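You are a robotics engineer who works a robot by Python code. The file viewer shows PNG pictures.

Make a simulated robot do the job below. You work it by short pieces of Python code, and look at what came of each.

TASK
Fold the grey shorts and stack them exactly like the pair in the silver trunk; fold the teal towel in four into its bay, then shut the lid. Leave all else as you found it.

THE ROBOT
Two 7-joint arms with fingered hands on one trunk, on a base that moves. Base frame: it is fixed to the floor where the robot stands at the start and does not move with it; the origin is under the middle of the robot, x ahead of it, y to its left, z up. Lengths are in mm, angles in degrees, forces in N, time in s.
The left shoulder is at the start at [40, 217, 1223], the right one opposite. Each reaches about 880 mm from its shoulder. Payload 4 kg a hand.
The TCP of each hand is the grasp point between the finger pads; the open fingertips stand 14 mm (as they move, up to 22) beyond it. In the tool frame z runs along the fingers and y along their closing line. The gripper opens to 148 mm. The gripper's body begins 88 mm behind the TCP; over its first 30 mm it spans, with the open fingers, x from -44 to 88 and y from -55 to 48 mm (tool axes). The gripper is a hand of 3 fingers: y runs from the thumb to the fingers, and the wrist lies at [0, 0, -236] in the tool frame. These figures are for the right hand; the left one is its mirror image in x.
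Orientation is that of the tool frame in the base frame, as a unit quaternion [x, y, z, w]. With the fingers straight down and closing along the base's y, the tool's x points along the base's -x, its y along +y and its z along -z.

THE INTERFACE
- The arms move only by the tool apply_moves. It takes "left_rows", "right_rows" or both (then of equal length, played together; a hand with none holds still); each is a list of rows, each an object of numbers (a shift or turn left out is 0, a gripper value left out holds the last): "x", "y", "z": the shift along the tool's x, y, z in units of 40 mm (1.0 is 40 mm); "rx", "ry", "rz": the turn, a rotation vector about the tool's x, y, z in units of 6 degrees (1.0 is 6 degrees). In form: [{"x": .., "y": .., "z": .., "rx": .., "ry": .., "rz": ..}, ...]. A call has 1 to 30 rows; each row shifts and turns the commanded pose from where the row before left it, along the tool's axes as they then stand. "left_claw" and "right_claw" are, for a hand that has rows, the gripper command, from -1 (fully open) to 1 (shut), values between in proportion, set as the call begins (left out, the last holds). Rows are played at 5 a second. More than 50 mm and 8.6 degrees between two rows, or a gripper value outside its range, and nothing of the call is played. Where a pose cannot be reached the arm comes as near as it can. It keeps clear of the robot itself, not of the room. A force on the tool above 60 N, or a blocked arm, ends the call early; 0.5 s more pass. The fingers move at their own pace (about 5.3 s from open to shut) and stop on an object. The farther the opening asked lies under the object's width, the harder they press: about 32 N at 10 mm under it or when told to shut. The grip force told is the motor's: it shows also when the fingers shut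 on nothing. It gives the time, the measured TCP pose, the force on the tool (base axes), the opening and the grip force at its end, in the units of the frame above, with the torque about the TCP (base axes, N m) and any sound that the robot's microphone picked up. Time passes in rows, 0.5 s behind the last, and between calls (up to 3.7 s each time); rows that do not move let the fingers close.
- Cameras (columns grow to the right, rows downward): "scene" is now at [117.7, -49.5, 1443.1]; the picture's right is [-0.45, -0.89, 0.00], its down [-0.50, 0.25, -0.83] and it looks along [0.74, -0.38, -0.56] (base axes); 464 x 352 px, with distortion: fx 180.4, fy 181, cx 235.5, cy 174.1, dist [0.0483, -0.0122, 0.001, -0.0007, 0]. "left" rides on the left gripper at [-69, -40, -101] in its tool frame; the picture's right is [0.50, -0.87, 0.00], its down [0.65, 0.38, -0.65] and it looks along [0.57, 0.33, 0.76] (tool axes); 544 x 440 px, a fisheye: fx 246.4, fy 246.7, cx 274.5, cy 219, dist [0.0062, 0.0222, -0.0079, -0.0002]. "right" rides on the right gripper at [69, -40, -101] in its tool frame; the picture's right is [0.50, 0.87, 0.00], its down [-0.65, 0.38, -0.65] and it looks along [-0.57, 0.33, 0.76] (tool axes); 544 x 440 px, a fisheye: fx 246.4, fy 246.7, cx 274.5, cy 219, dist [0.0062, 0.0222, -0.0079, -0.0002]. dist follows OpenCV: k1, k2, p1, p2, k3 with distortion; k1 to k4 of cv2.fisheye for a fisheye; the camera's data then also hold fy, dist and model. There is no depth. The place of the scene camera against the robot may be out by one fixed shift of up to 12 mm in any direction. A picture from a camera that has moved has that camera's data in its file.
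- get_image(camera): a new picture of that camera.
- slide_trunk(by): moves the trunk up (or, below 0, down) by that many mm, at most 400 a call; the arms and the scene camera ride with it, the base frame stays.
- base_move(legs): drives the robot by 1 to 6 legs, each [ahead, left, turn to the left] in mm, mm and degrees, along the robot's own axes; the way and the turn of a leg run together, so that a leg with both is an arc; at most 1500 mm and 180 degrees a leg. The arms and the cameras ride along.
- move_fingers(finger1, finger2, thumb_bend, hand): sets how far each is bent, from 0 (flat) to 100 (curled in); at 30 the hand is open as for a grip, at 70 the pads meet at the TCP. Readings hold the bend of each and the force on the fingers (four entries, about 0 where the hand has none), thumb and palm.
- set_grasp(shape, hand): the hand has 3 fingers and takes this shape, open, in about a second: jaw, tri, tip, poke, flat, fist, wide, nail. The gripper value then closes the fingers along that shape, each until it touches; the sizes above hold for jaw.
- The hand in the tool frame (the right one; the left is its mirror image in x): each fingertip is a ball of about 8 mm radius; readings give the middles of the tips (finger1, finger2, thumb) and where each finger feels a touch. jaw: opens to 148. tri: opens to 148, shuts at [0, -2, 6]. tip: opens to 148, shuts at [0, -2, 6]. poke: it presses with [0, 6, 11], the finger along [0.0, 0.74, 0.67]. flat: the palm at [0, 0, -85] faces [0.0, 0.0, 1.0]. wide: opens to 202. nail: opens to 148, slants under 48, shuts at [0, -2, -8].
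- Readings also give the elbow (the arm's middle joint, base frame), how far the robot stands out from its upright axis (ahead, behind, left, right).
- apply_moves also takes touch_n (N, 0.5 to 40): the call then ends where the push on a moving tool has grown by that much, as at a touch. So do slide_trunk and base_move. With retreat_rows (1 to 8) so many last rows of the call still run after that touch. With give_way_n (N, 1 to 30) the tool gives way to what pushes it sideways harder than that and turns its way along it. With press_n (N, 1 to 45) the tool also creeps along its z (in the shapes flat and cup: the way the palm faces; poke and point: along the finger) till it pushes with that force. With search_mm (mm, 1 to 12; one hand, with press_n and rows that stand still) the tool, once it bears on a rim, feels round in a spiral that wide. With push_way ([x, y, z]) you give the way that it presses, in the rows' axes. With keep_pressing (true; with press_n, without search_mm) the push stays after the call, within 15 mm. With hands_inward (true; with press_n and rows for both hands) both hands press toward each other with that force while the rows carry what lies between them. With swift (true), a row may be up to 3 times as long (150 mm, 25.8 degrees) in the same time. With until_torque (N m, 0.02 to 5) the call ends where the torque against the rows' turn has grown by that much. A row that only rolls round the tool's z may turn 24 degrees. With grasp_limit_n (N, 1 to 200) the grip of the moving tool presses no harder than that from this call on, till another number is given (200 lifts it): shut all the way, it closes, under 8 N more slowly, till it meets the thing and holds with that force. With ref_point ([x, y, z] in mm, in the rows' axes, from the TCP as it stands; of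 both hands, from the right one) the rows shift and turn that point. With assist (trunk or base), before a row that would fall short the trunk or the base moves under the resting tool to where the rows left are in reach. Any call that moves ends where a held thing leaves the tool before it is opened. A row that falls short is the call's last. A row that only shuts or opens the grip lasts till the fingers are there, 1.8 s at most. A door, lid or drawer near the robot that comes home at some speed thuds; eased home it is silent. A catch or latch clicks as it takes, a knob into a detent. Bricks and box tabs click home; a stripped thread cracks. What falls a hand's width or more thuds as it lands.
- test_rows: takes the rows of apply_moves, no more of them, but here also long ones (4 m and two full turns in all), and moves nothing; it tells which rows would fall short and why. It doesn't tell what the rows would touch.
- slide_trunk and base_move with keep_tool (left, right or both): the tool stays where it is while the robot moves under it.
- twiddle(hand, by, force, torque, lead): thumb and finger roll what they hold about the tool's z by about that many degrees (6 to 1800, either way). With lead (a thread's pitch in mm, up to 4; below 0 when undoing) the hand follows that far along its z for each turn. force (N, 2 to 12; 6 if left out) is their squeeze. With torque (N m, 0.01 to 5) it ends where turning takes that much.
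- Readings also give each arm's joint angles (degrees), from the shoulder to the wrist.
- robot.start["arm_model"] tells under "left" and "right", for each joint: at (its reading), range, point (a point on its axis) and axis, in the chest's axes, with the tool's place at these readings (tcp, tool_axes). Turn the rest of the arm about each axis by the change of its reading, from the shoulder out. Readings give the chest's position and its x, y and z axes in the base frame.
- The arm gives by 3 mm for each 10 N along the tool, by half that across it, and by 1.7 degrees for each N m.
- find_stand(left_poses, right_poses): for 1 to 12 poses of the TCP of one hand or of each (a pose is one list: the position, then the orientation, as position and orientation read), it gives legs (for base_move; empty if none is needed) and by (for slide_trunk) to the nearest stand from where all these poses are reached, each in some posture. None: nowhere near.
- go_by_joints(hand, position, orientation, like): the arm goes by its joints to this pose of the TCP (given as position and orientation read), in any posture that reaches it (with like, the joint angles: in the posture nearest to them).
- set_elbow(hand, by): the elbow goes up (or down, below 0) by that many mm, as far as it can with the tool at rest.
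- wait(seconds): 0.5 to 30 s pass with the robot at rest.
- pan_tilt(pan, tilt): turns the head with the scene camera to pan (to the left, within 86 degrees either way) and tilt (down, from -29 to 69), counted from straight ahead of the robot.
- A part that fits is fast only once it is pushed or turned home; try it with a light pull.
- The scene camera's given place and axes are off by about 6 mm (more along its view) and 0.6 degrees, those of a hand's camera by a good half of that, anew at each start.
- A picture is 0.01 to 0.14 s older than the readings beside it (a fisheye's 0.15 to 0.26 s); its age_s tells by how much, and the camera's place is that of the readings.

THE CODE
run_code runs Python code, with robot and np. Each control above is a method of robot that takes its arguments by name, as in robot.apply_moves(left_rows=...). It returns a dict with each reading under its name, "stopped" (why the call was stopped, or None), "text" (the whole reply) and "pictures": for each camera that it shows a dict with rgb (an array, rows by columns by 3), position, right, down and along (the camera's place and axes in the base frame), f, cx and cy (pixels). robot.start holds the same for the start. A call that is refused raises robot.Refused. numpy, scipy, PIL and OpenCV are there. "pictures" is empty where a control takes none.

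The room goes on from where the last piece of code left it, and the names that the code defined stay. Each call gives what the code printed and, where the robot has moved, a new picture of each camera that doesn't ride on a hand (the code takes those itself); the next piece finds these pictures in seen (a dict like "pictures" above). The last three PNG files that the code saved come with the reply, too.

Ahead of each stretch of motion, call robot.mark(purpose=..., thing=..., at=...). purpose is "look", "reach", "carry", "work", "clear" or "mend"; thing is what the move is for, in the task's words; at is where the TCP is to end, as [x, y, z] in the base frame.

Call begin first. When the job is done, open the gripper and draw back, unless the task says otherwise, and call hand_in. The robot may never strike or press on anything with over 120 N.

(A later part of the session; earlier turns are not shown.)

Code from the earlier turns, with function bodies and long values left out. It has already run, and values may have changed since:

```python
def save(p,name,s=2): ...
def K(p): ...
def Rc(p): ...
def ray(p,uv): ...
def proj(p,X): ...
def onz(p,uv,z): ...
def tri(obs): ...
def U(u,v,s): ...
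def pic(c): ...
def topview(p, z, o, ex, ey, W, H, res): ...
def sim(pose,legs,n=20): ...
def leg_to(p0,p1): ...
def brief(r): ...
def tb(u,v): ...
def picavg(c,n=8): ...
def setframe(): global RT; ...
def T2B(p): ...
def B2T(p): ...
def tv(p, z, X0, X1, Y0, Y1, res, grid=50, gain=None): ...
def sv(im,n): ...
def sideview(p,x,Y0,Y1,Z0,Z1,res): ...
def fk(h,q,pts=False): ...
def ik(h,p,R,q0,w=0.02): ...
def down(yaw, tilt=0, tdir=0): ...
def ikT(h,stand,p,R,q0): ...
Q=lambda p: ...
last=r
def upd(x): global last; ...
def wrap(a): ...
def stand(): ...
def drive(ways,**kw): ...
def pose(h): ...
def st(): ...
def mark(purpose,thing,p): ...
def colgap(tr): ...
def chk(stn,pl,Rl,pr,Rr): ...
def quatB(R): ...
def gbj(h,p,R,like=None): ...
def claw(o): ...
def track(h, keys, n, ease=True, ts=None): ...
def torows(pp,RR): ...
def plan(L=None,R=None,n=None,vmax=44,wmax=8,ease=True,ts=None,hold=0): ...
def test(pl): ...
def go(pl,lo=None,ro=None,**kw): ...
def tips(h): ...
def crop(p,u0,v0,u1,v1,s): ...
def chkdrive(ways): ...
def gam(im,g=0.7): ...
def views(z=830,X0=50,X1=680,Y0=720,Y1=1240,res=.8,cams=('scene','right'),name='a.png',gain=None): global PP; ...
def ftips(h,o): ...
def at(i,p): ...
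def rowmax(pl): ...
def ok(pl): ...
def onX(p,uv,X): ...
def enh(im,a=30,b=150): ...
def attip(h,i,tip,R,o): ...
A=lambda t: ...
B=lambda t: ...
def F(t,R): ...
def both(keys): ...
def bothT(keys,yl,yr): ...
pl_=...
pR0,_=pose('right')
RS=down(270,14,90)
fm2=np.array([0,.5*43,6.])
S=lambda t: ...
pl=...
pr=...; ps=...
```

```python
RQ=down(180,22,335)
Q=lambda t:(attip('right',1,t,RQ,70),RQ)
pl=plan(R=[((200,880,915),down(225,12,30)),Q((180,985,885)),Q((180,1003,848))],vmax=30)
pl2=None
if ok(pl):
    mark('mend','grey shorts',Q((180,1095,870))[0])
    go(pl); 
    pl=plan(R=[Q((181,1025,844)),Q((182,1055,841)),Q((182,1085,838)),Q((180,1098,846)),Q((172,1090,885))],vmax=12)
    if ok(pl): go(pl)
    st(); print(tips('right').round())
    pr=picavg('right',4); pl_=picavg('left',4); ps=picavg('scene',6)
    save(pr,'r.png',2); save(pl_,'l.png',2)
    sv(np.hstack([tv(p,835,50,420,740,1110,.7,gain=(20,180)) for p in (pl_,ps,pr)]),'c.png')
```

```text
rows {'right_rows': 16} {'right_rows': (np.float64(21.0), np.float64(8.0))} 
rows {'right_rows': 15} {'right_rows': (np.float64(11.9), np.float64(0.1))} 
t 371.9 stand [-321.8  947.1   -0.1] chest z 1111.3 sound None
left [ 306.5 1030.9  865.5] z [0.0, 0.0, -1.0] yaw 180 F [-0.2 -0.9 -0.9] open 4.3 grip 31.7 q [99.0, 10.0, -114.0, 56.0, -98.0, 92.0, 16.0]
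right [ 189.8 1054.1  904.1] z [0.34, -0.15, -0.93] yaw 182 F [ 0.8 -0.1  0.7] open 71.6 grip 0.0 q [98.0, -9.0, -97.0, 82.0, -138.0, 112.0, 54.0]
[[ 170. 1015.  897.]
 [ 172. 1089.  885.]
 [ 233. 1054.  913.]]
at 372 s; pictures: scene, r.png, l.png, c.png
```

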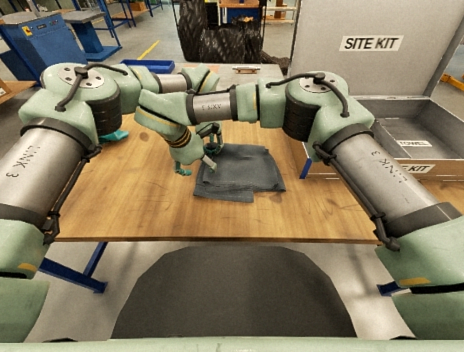

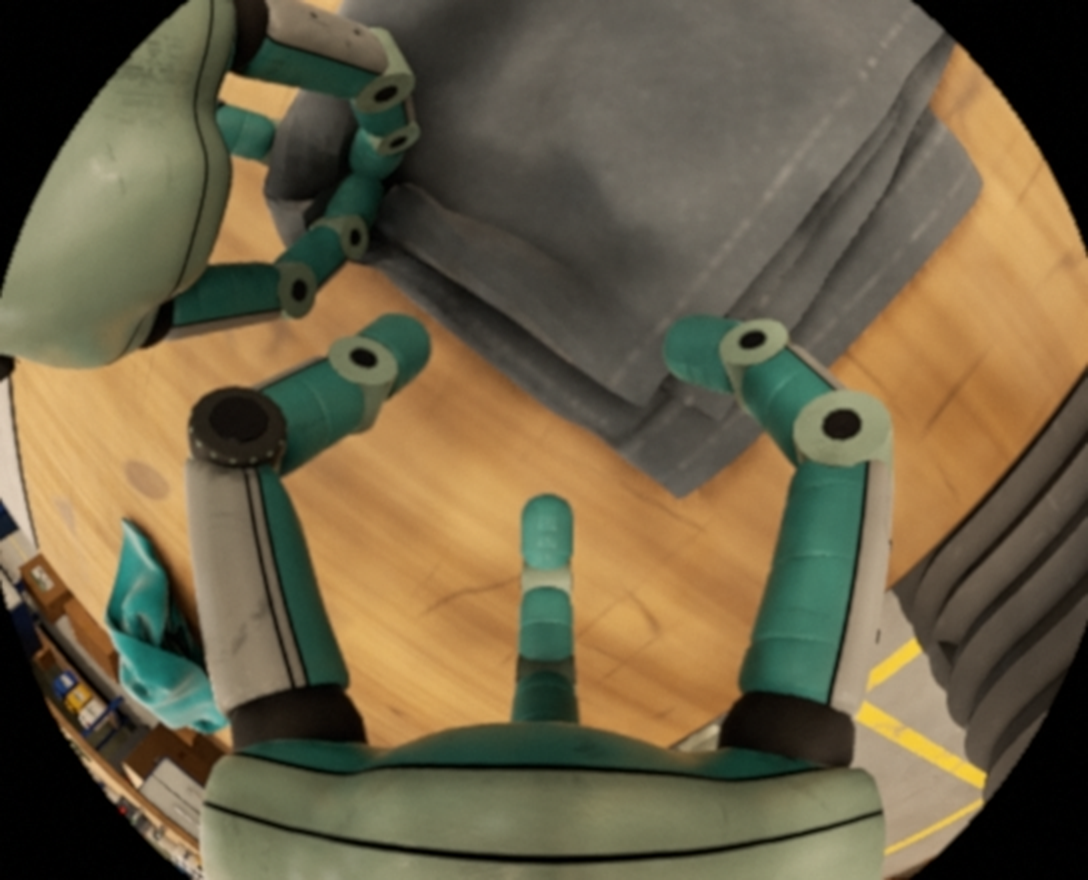

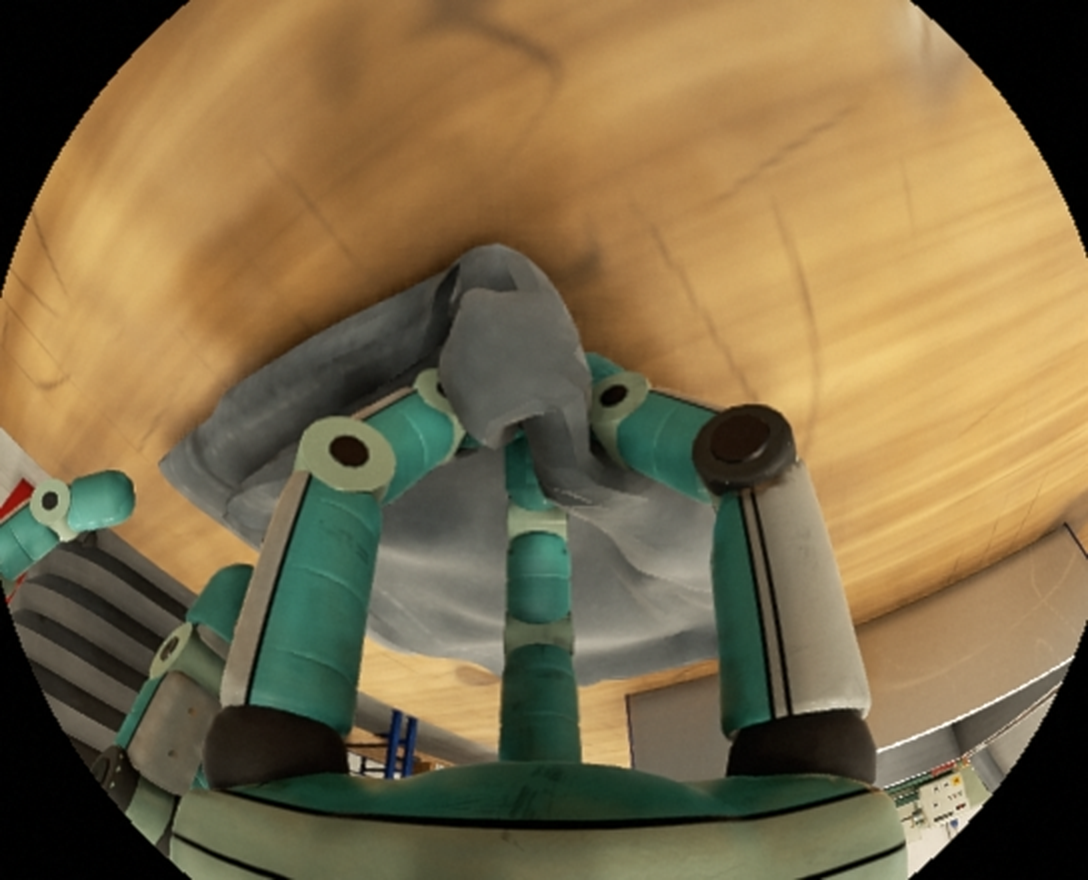

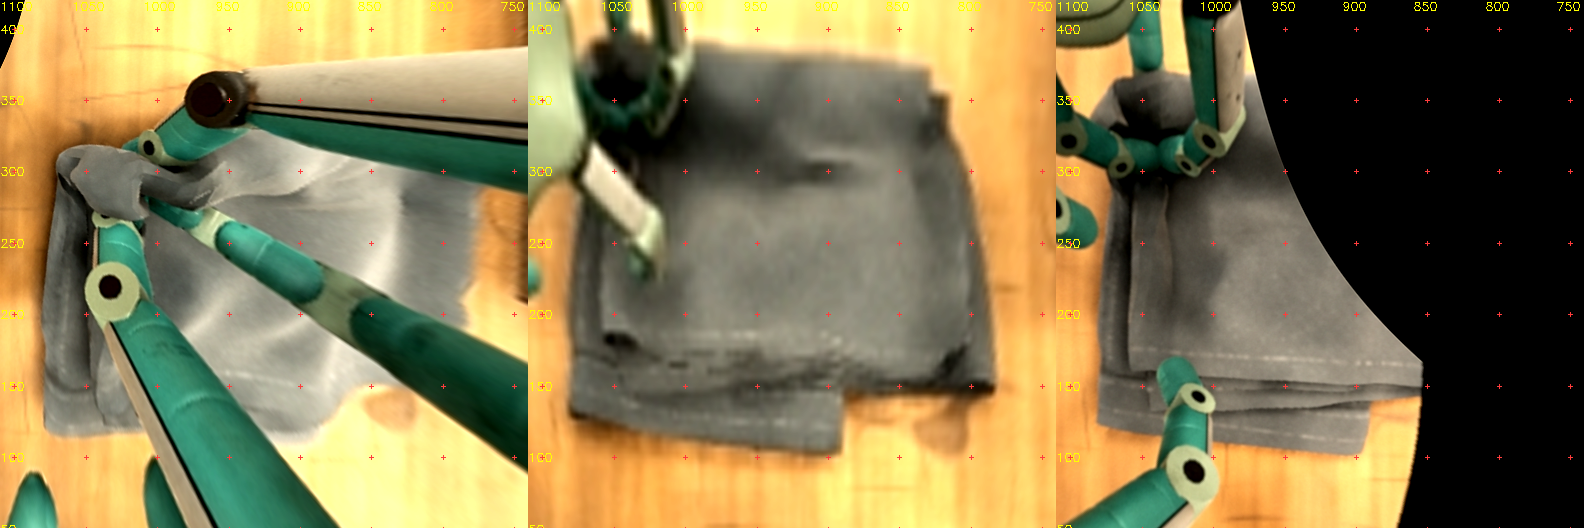

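```python
pl=plan(R=[((200,950,925),down(180,12,335)),((275,868,935),down(180,0,0)),((312,860,915),down(180,0,0))],vmax=30)
if ok(pl):
    mark('reach','grey shorts',(312,860,850))
    go(pl,ro=100)
    st(); print(tips('right').round())
    pr=picavg('right',4); ps=picavg('scene',6)
    save(pr,'r.png',2)
    sv(np.hstack([tv(p,845,200,420,740,1110,.5,gain=(20,180)) for p in (ps,pr)]),'c.png')
```

```text
rows {'right_rows': 13} {'right_rows': (np.float64(28.3), np.float64(2.8))} 
t 375.4 stand [-321.8  947.1   -0.1] chest z 1111.3 sound None
left [ 306.7 1030.3  865.6] z [0.0, 0.0, -1.0] yaw 180 F [-0.4 -0.6 -0.9] open 4.3 grip 31.3 q [99.0, 10.0, -114.0, 57.0, -98.0, 92.0, 16.0]
right [311.9 859.  915. ] z [-0.0, 0.0, -1.0] yaw 180 F [-0.4  0.1  0.7] open 98.0 grip 0.1 q [97.0, 10.0, -96.0, 53.0, -117.0, 109.0, 8.0]
[[283. 809. 909.]
 [283. 909. 909.]
 [370. 859. 909.]]
at 375 s; pictures: scene, r.png, c.png
```

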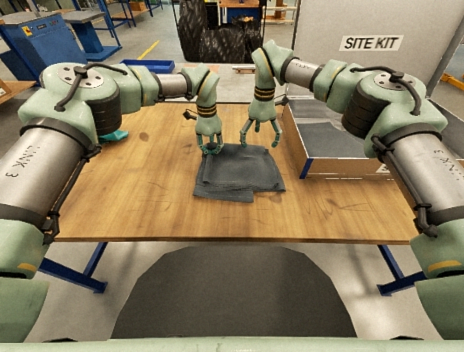

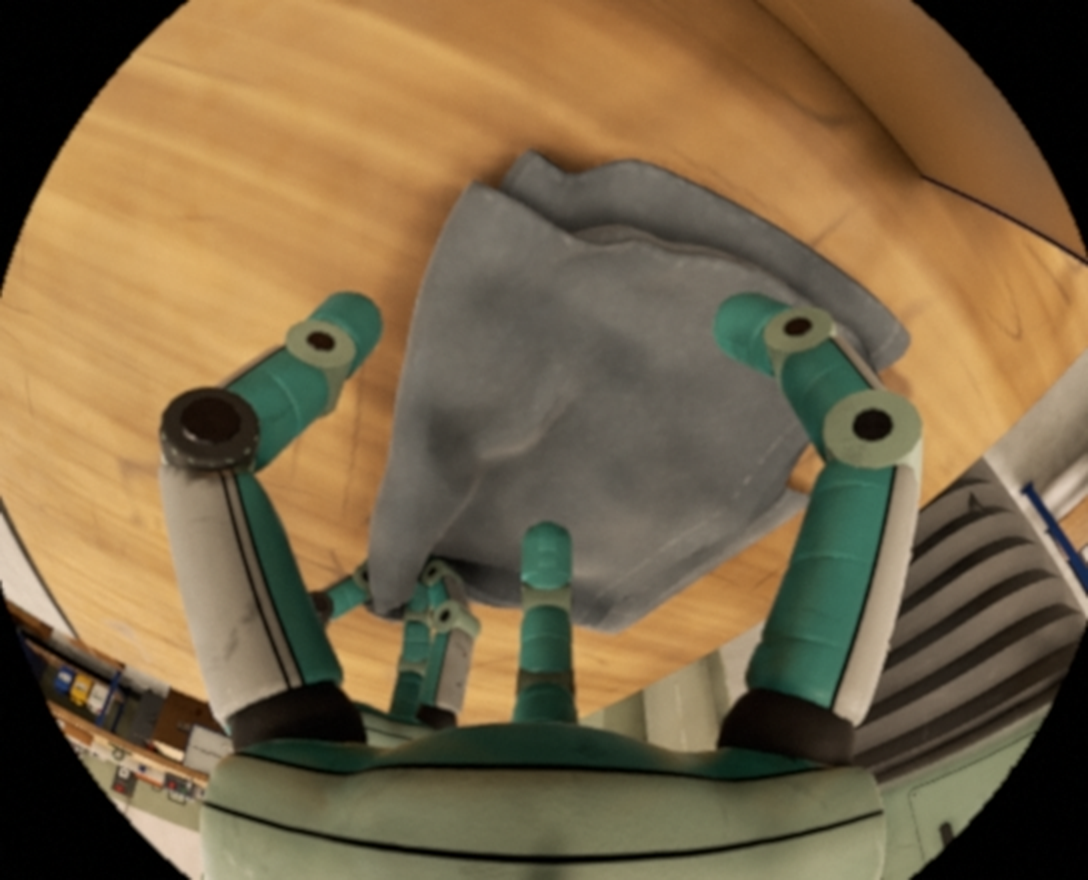

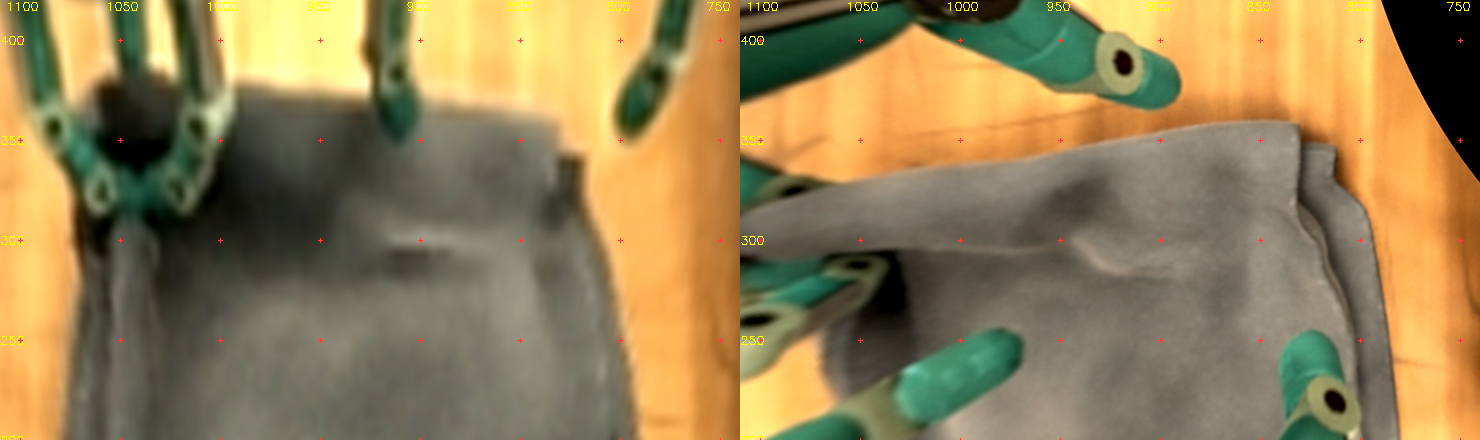

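```python
mark('reach','grey shorts',(315,862,846))
print(chkdrive([(-262,947,0)]))
drive([(-262,947,0)],keep_tool='both'); st()
upd(robot.move_fingers(finger1=66,finger2=66,thumb_bend=42,hand='right'))
pr=picavg('right',4); ps=picavg('scene',6)
sv(np.hstack([tv(p,840,200,420,740,1110,.5,gain=(20,180)) for p in (ps,pr)]),'c.png'); print(tips('right').round())
```

```text
41.999999981028395
legs [[60.0, -0.0, 0.0]] max X -262.0
t 377.4 stand [-269.3  943.8    0.1] chest z 1113.5 sound None
left [ 303.8 1029.7  866.7] z [0.01, 0.0, -1.0] yaw 180 F [ 0.5 -1.2 -0.1] open 4.3 grip 32.1 q [102.0, 17.0, -113.0, 79.0, -101.0, 88.0, 32.0]
right [307.7 859.  915.7] z [0.0, 0.0, -1.0] yaw 180 F [0.2 0.1 0.6] open 98.0 grip 0.1 q [96.0, 19.0, -92.0, 77.0, -121.0, 110.0, 22.0]
[[301. 846. 908.]
 [300. 874. 909.]
 [368. 858. 909.]]
at 379 s; pictures: scene, c.png
```

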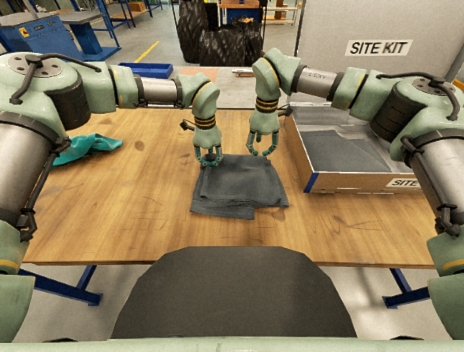

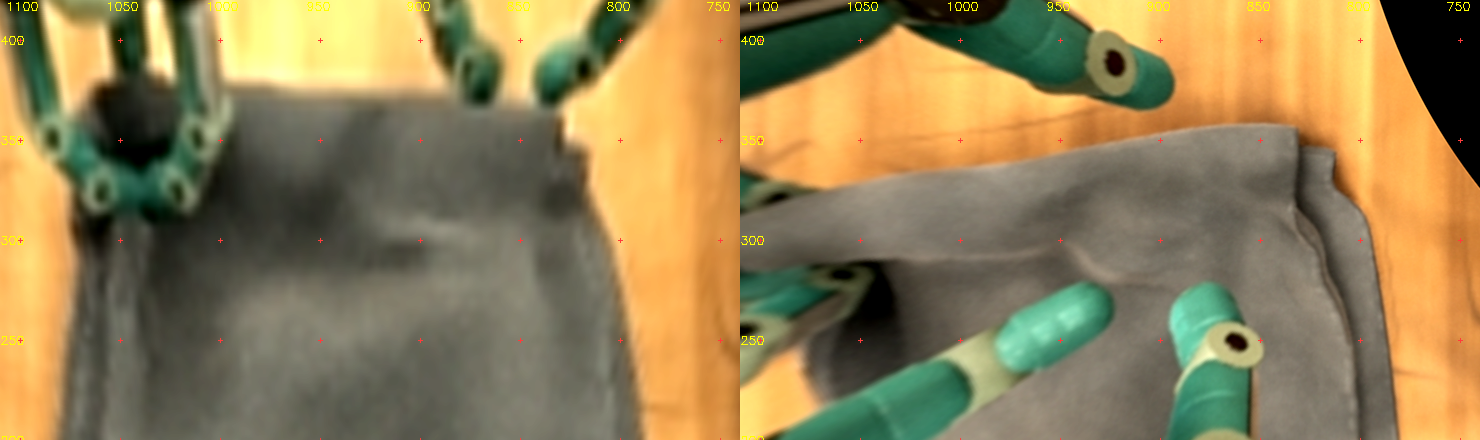

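```python
Rn=down(180,12,180)
p=F((304,861,843.5),Rn)[0]
print((p+np.array(last['right_fingertips'])@Rn.T).round(1))
pl=plan(R=[(p+[2,0,25],Rn),(p,Rn)],n=8)
if ok(pl):
    go(pl); st(); print(tips('right').round(1),last['right_finger forces'])
    x=upd(robot.move_fingers(thumb_bend=68,hand='right')); print(x['right_bend'],x['right_opening'])
    pr=picavg('right',4); ps=picavg('scene',6)
    sv(enh(crop(pr,100,60,380,350,4),30,190),'a.png'); sv(gam(enh(crop(ps,185,135,305,222,10),10,150),.8),'b.png')
```

```text
[[304.2 847.6 842.5]
 [303.8 875.9 843.1]
 [370.2 860.3 829. ]]
rows {'right_rows': 8} {'right_rows': (np.float64(10.9), np.float64(2.7))} 
t 380.7 stand [-269.4  943.8    0.1] chest z 1113.4 sound None
left [ 304.2 1029.8  866.3] z [0.0, 0.0, -1.0] yaw 180 F [ 0.5 -0.9 -0.6] open 4.3 grip 32.1 q [102.0, 17.0, -113.0, 79.0, -101.0, 88.0, 32.0]
right [313.6 861.4 848. ] z [-0.2, 0.0, -0.98] yaw 180 F [-0.2  0.5  0.6] open 53.9 grip 0.0 q [90.0, 11.0, -97.0, 57.0, -115.0, 113.0, 8.0]
[[304.5 849.1 843. ]
 [304.7 876.4 843.4]
 [371.2 860.7 829.4]] [0.0, 0.1, 0.1, 0.1, 0.0, 0.1]
[66.0, 65.0, 68.0] 12.5
at 382 s; pictures: scene, a.png, b.png
```

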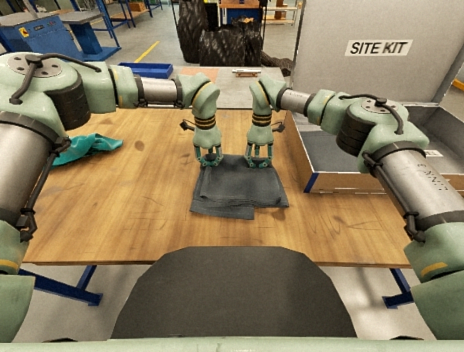

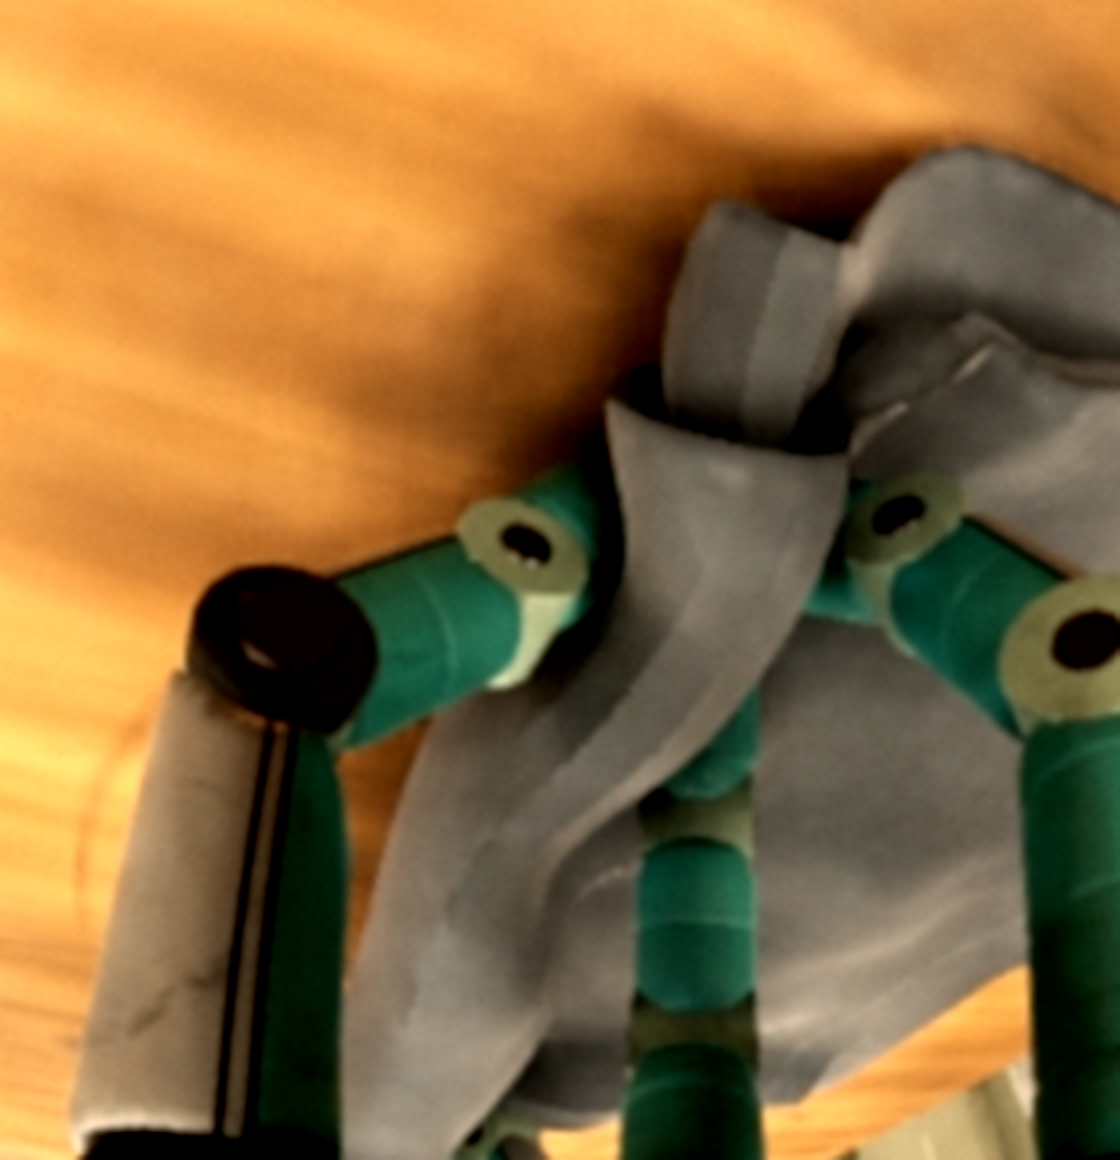

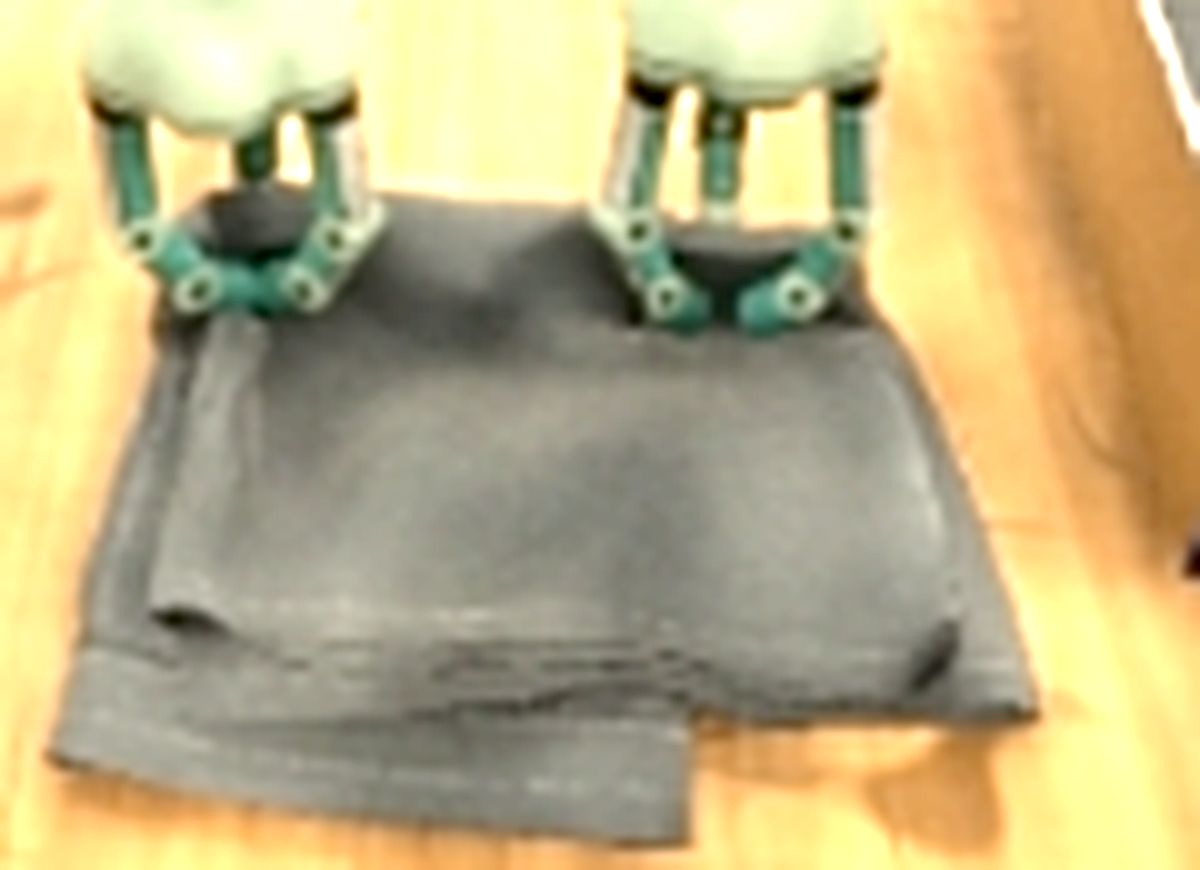

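```python
mark('carry','grey shorts',(400,1030,1185))
x=go({'right_rows':[{} for i in range(4)]},ro=0); print(x['right_bend'],x['right_opening'],x['right_finger_force'])
pL0,_=pose('left'); pR0,_=pose('right')
pl=plan(L=[((295,pL0[1],925),down(180,5,0)),((315,pL0[1],1050),down(180,18,0)),((395,pL0[1],1185),down(180,32,0))],R=[((297,pR0[1],915),down(180,0,0)),((315,pR0[1]-1,1047),down(180,17,0)),((395,pR0[1]-2,1183),down(180,32,0))],vmax=34)
if ok(pl):
    x=go(pl); st()
    ps=picavg('scene',6)
    sv(gam(enh(crop(ps,170,10,300,150,8),0,170),.7),'a.png')
    pr=picavg('right',3); save(pr,'r.png',2)
```

```text
[71.0, 71.0, 68.0] 4.9 32.2
rows {'left_rows': 14, 'right_rows': 14} {'left_rows': (np.float64(31.0), np.float64(3.2)), 'right_rows': (np.float64(32.7), np.float64(4.2))} 
t 386.7 stand [-269.4  943.8    0.1] chest z 1113.6 sound None
left [ 394.7 1029.2 1184.7] z [0.53, 0.0, -0.85] yaw 180 F [-0.6 -0.8 -2.1] open 4.1 grip 32.4 q [128.0, 14.0, -108.0, 66.0, -106.0, 92.0, 23.0]
right [ 395.   859.3 1181.3] z [0.53, 0.0, -0.85] yaw 180 F [ 0.7  0.2 -0.2] open 4.9 grip 32.4 q [119.0, 15.0, -89.0, 67.0, -127.0, 107.0, 17.0]
at 388 s; pictures: scene, a.png, r.png
```

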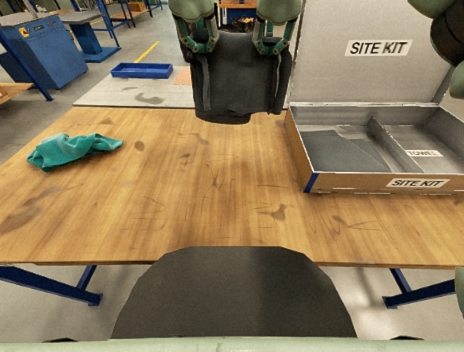

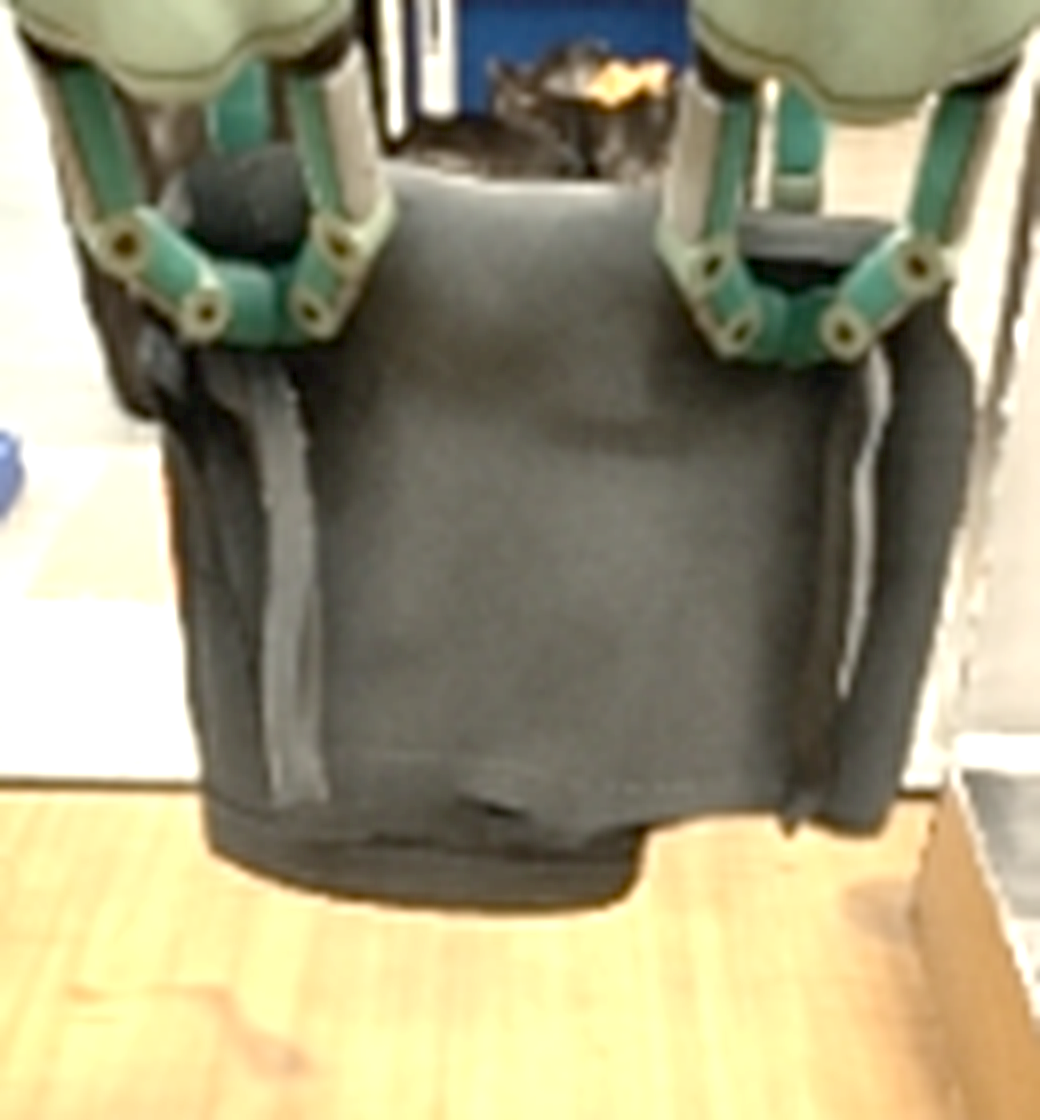

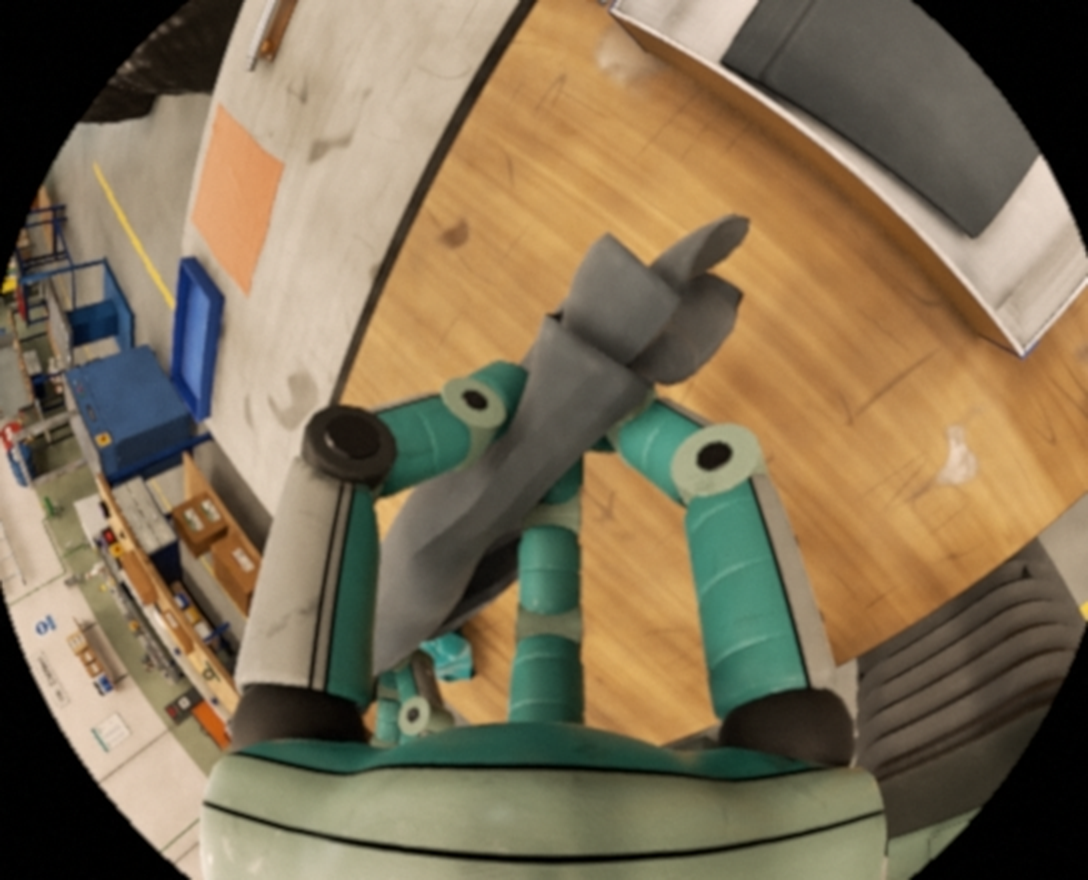

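```python
for nm,uv in [('pL',(262,325)),('pR',(790,340)),('waistL',(210,855)),('waist mid',(500,912)),('waistR',(635,895)),('hem',(570,848)),('L3 corner',(885,830)),('L4 corner',(795,830)),('L4 in',(275,805)),('left edge',(165,430))]:
    print(nm,onX(ps,[170+(uv[0]+.5)/8-.5,10+(uv[1]+.5)/8-.5],398).round())
for nm,a,b in [('L3',(885,830),(747,222)),('L4',(793,832),(741,295))]:
    P,e=tri([(ps,[170+(a[0]+.5)/8-.5,10+(a[1]+.5)/8-.5]),(pr,U(*b,2))]); print(nm,B2T(P).round(),e)
sv(np.hstack([tv(pr,z,300,480,760,920,.4,grid=20,gain=(20,180)) for z in (1010,1090)]),'c.png')
print(chkdrive([(-255,561,0)]))
mark('carry','grey shorts',(310,646,862))
drive([(-255,561,0)]); st()
pr=picavg('right',4); pl_=picavg('left',4); ps=picavg('scene',6)
sv(np.hstack([tv(p,838,190,620,330,760,.8,gain=(20,200)) for p in (pl_,ps,pr)]),'d.png')
sv(np.hstack([tv(p,923,150,660,330,760,.8) for p in (pl_,ps,pr)]),'e.png')
```

```text
pL [ 398. 1029. 1170.]
pR [ 398.  861. 1166.]
waistL [ 398. 1077.  986.]
waist mid [398. 957. 960.]
waistR [398. 899. 968.]
hem [398. 928. 990.]
L3 corner [398. 799. 998.]
L4 corner [398. 836. 998.]
L4 in [ 398. 1047. 1009.]
left edge [ 398. 1066. 1141.]
L3 [406. 795. 993.] [1.3, 1.3]
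L4 [ 383.  834. 1004.] [5.5, 5.5]
34.99999999542058
legs [[14.0, -383.0, -0.0]] max X -255.0
t 391.2 stand [-251.7  565.    -0.2] chest z 1113.6 sound None
left [ 408.5  650.5 1184.5] z [0.53, 0.0, -0.85] yaw 180 F [ 0.1 -0.9 -1.8] open 4.1 grip 31.7 q [128.0, 14.0, -108.0, 66.0, -106.0, 92.0, 23.0]
right [ 408.8  480.5 1181.1] z [0.53, 0.01, -0.85] yaw 180 F [ 0.7  0.3 -0.3] open 4.9 grip 32.4 q [119.0, 15.0, -89.0, 67.0, -127.0, 107.0, 17.0]
at 393 s; pictures: scene, c.png, d.png, e.png
```

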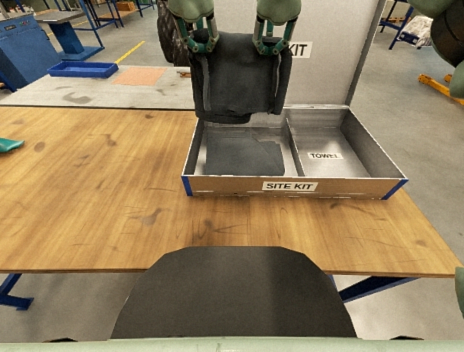

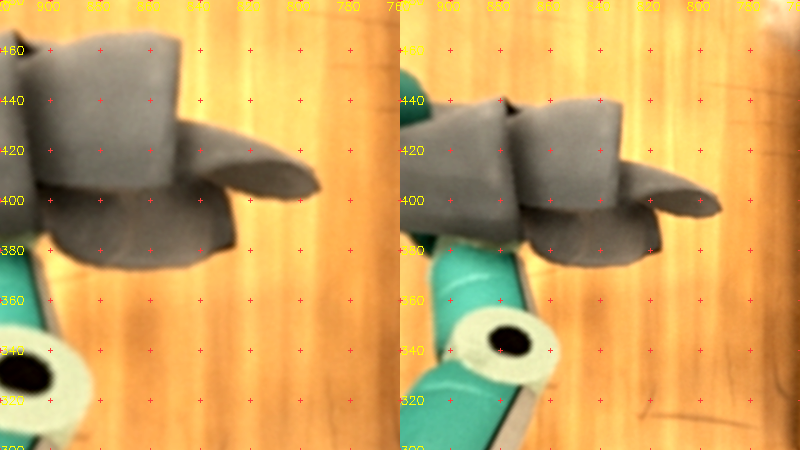

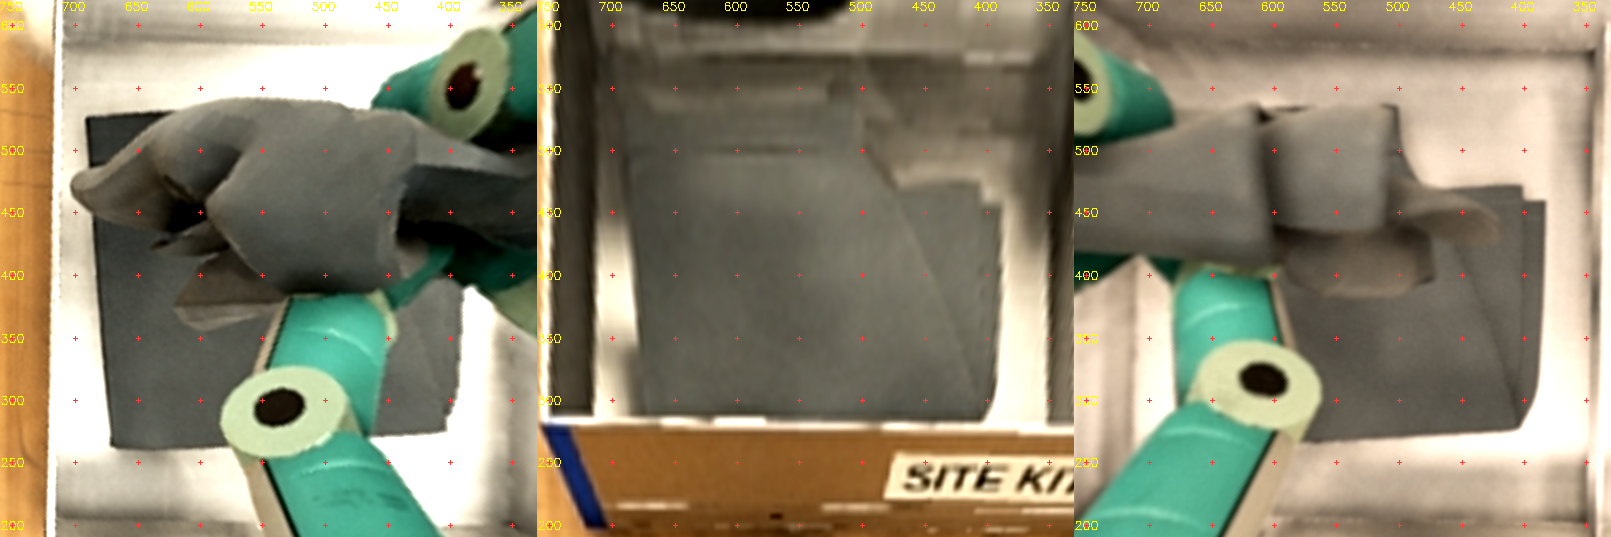

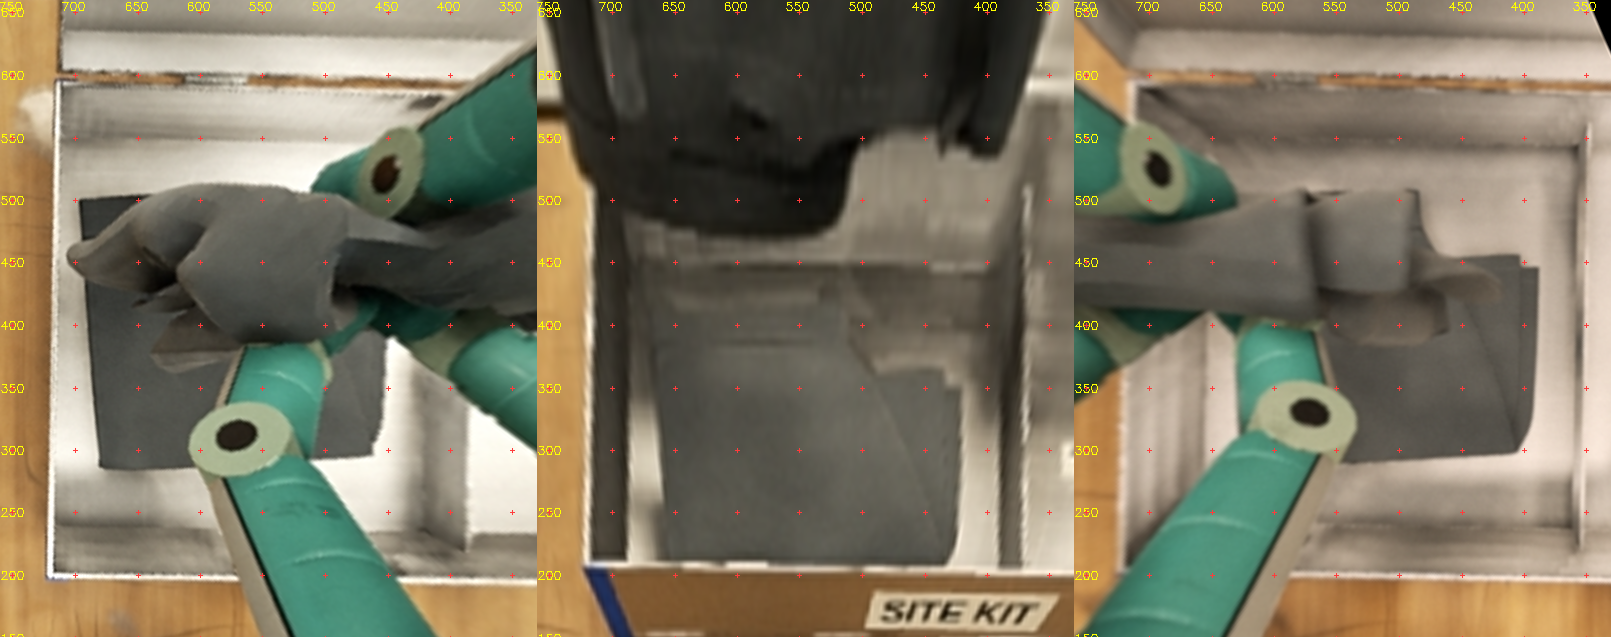

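```python
def TP(x,z,tl,y,dz=0):
    R=down(180,tl,0); return (np.array([x,y,z+dz])-R@[0,0,6.],R)
def lay(keys): return dict(L=[TP(x,z,tl,y,2) for x,z,tl,y in keys],R=[TP(x,z,tl,y-170,-2) for x,z,tl,y in keys])
pl=plan(**lay([(490,1110,36,625),(530,1055,39,616),(512,1035,38,615),(478,1014,36,615),(440,1003,34,620)]),vmax=26)
if ok(pl):
    mark('carry','grey shorts',(317,633,869))
    go(pl); st()
    pr=picavg('right',4); pl_=picavg('left',4); ps=picavg('scene',6)
    save(pr,'r.png',2); save(pl_,'l.png',2); sv(gam(enh(crop(ps,175,60,305,190,8),0,190),.7),'a.png')
```

```text
rows {'left_rows': 16, 'right_rows': 16} {'left_rows': (np.float64(25.1), np.float64(1.0)), 'right_rows': (np.float64(25.1), np.float64(1.0))} 
t 396.6 stand [-251.7  565.    -0.2] chest z 1113.6 sound None
left [ 436.5  620.9 1009.9] z [0.56, -0.0, -0.83] yaw 180 F [ 0.3 -1.7 -1.9] open 4.1 grip 32.0 q [112.0, 13.0, -111.0, 78.0, -119.0, 76.0, 46.0]
right [ 436.1  449.9 1005.9] z [0.56, -0.0, -0.83] yaw 180 F [1.1 0.4 0.7] open 4.9 grip 32.1 q [101.0, 24.0, -91.0, 83.0, -138.0, 92.0, 34.0]
at 397 s; pictures: scene, r.png, l.png, a.png
```

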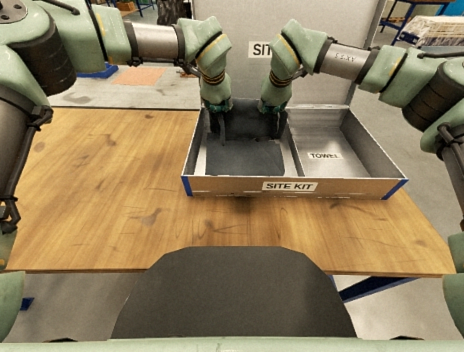

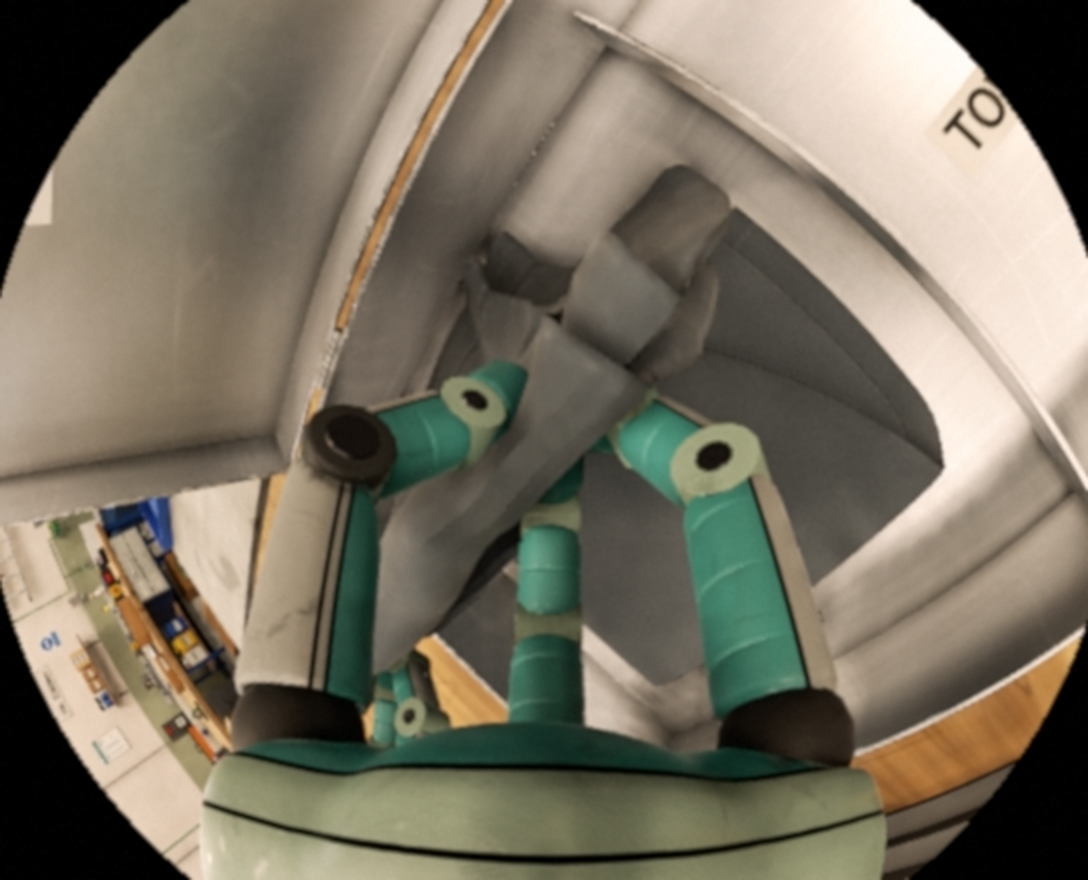

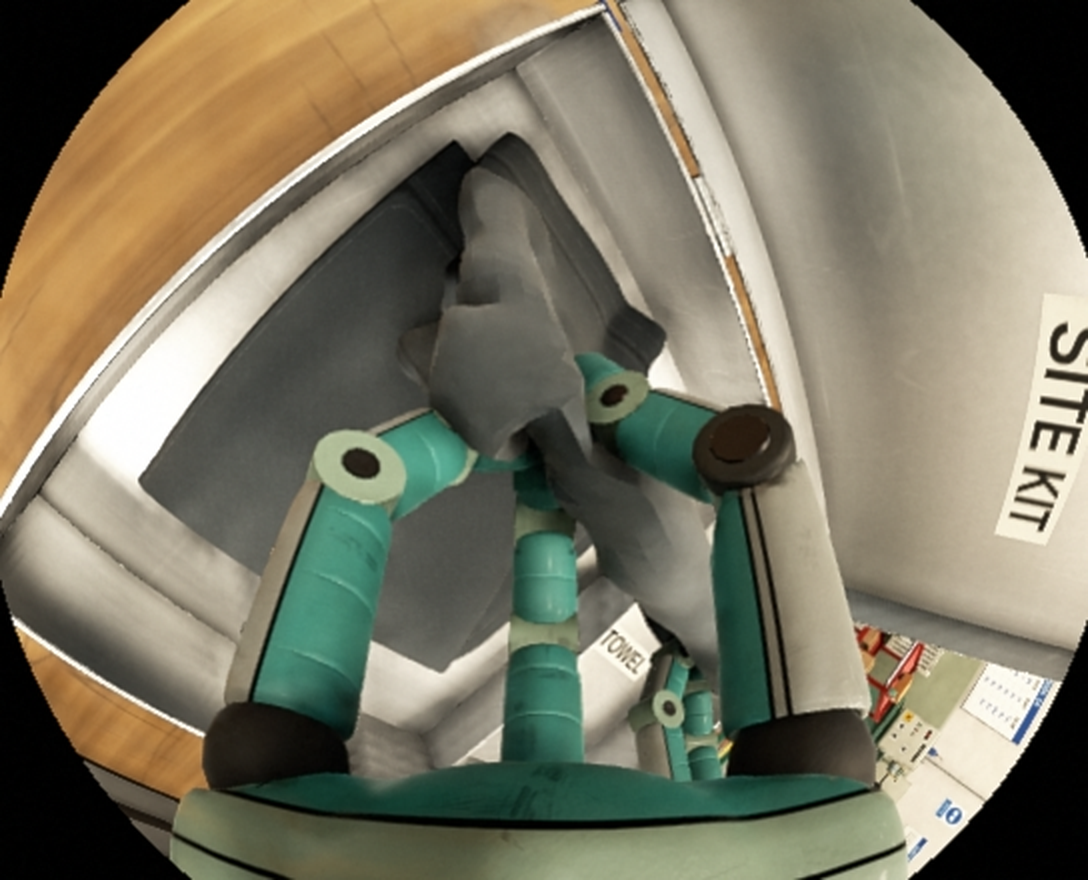

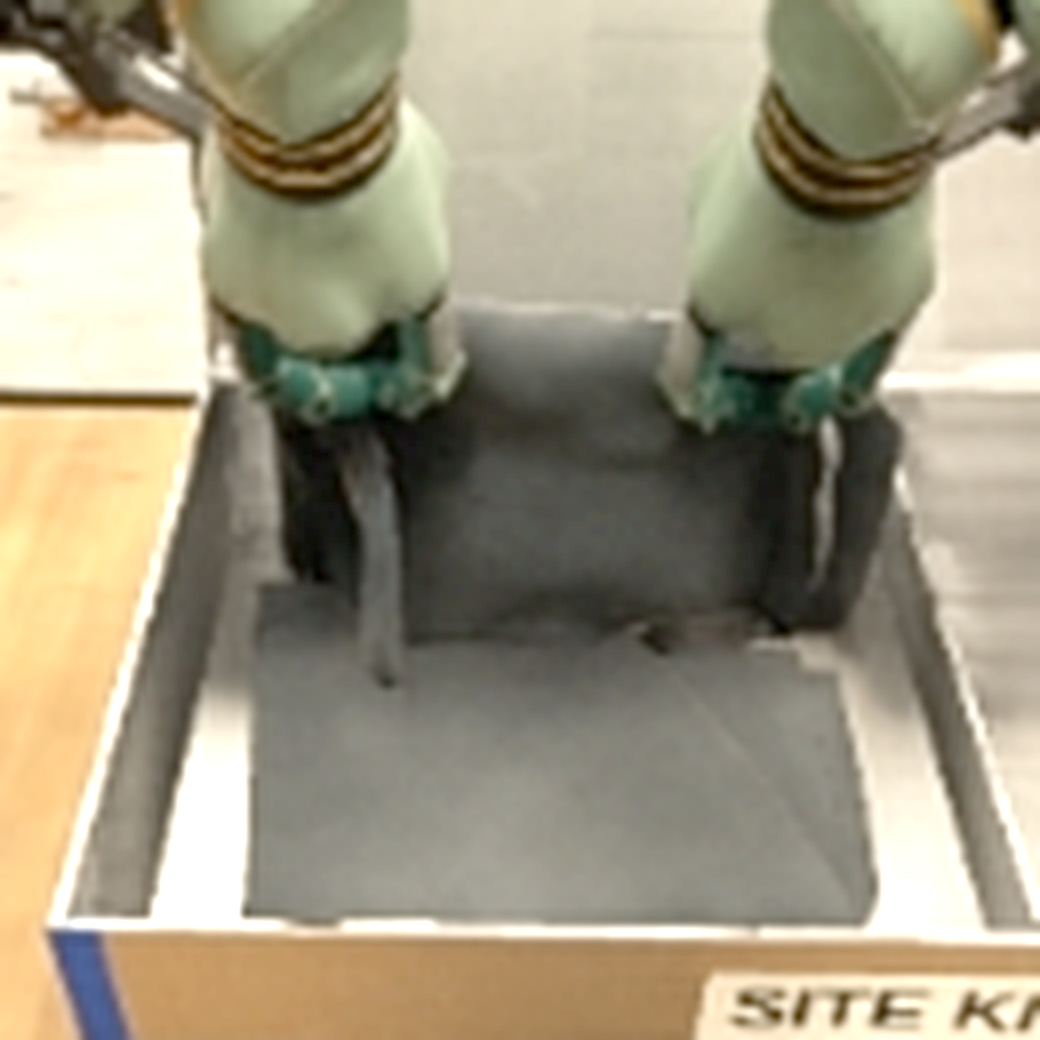

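```python
pl=plan(**lay([(400,986,32,626),(366,962,30,632),(340,933,28,635),(326,903,27,634),(322,880,26,633)]),vmax=20)
if ok(pl):
    go(pl); st()
    pr=picavg('right',4); pl_=picavg('left',4); ps=picavg('scene',6)
    save(pr,'r.png',2); save(pl_,'l.png',2)
    sv(np.hstack([tv(p,848,190,620,330,760,.8,gain=(20,200)) for p in (pl_,ps,pr)]),'d.png')
```

```text
rows {'left_rows': 12, 'right_rows': 12} {'left_rows': (np.float64(19.3), np.float64(1.0)), 'right_rows': (np.float64(19.3), np.float64(1.0))} 
t 399.9 stand [-251.8  565.1   -0.2] chest z 1113.7 sound None
left [318.5 632.7 887.5] z [0.44, 0.0, -0.9] yaw 180 F [ 0.1 -0.5  0.5] open 4.1 grip 32.1 q [106.0, 20.0, -114.0, 104.0, -130.0, 78.0, 68.0]
right [318.8 463.9 883.9] z [0.43, -0.0, -0.9] yaw 180 F [0.7 0.3 1.3] open 4.9 grip 32.1 q [92.0, 29.0, -95.0, 107.0, -145.0, 97.0, 52.0]
at 400 s; pictures: scene, r.png, l.png, d.png
```

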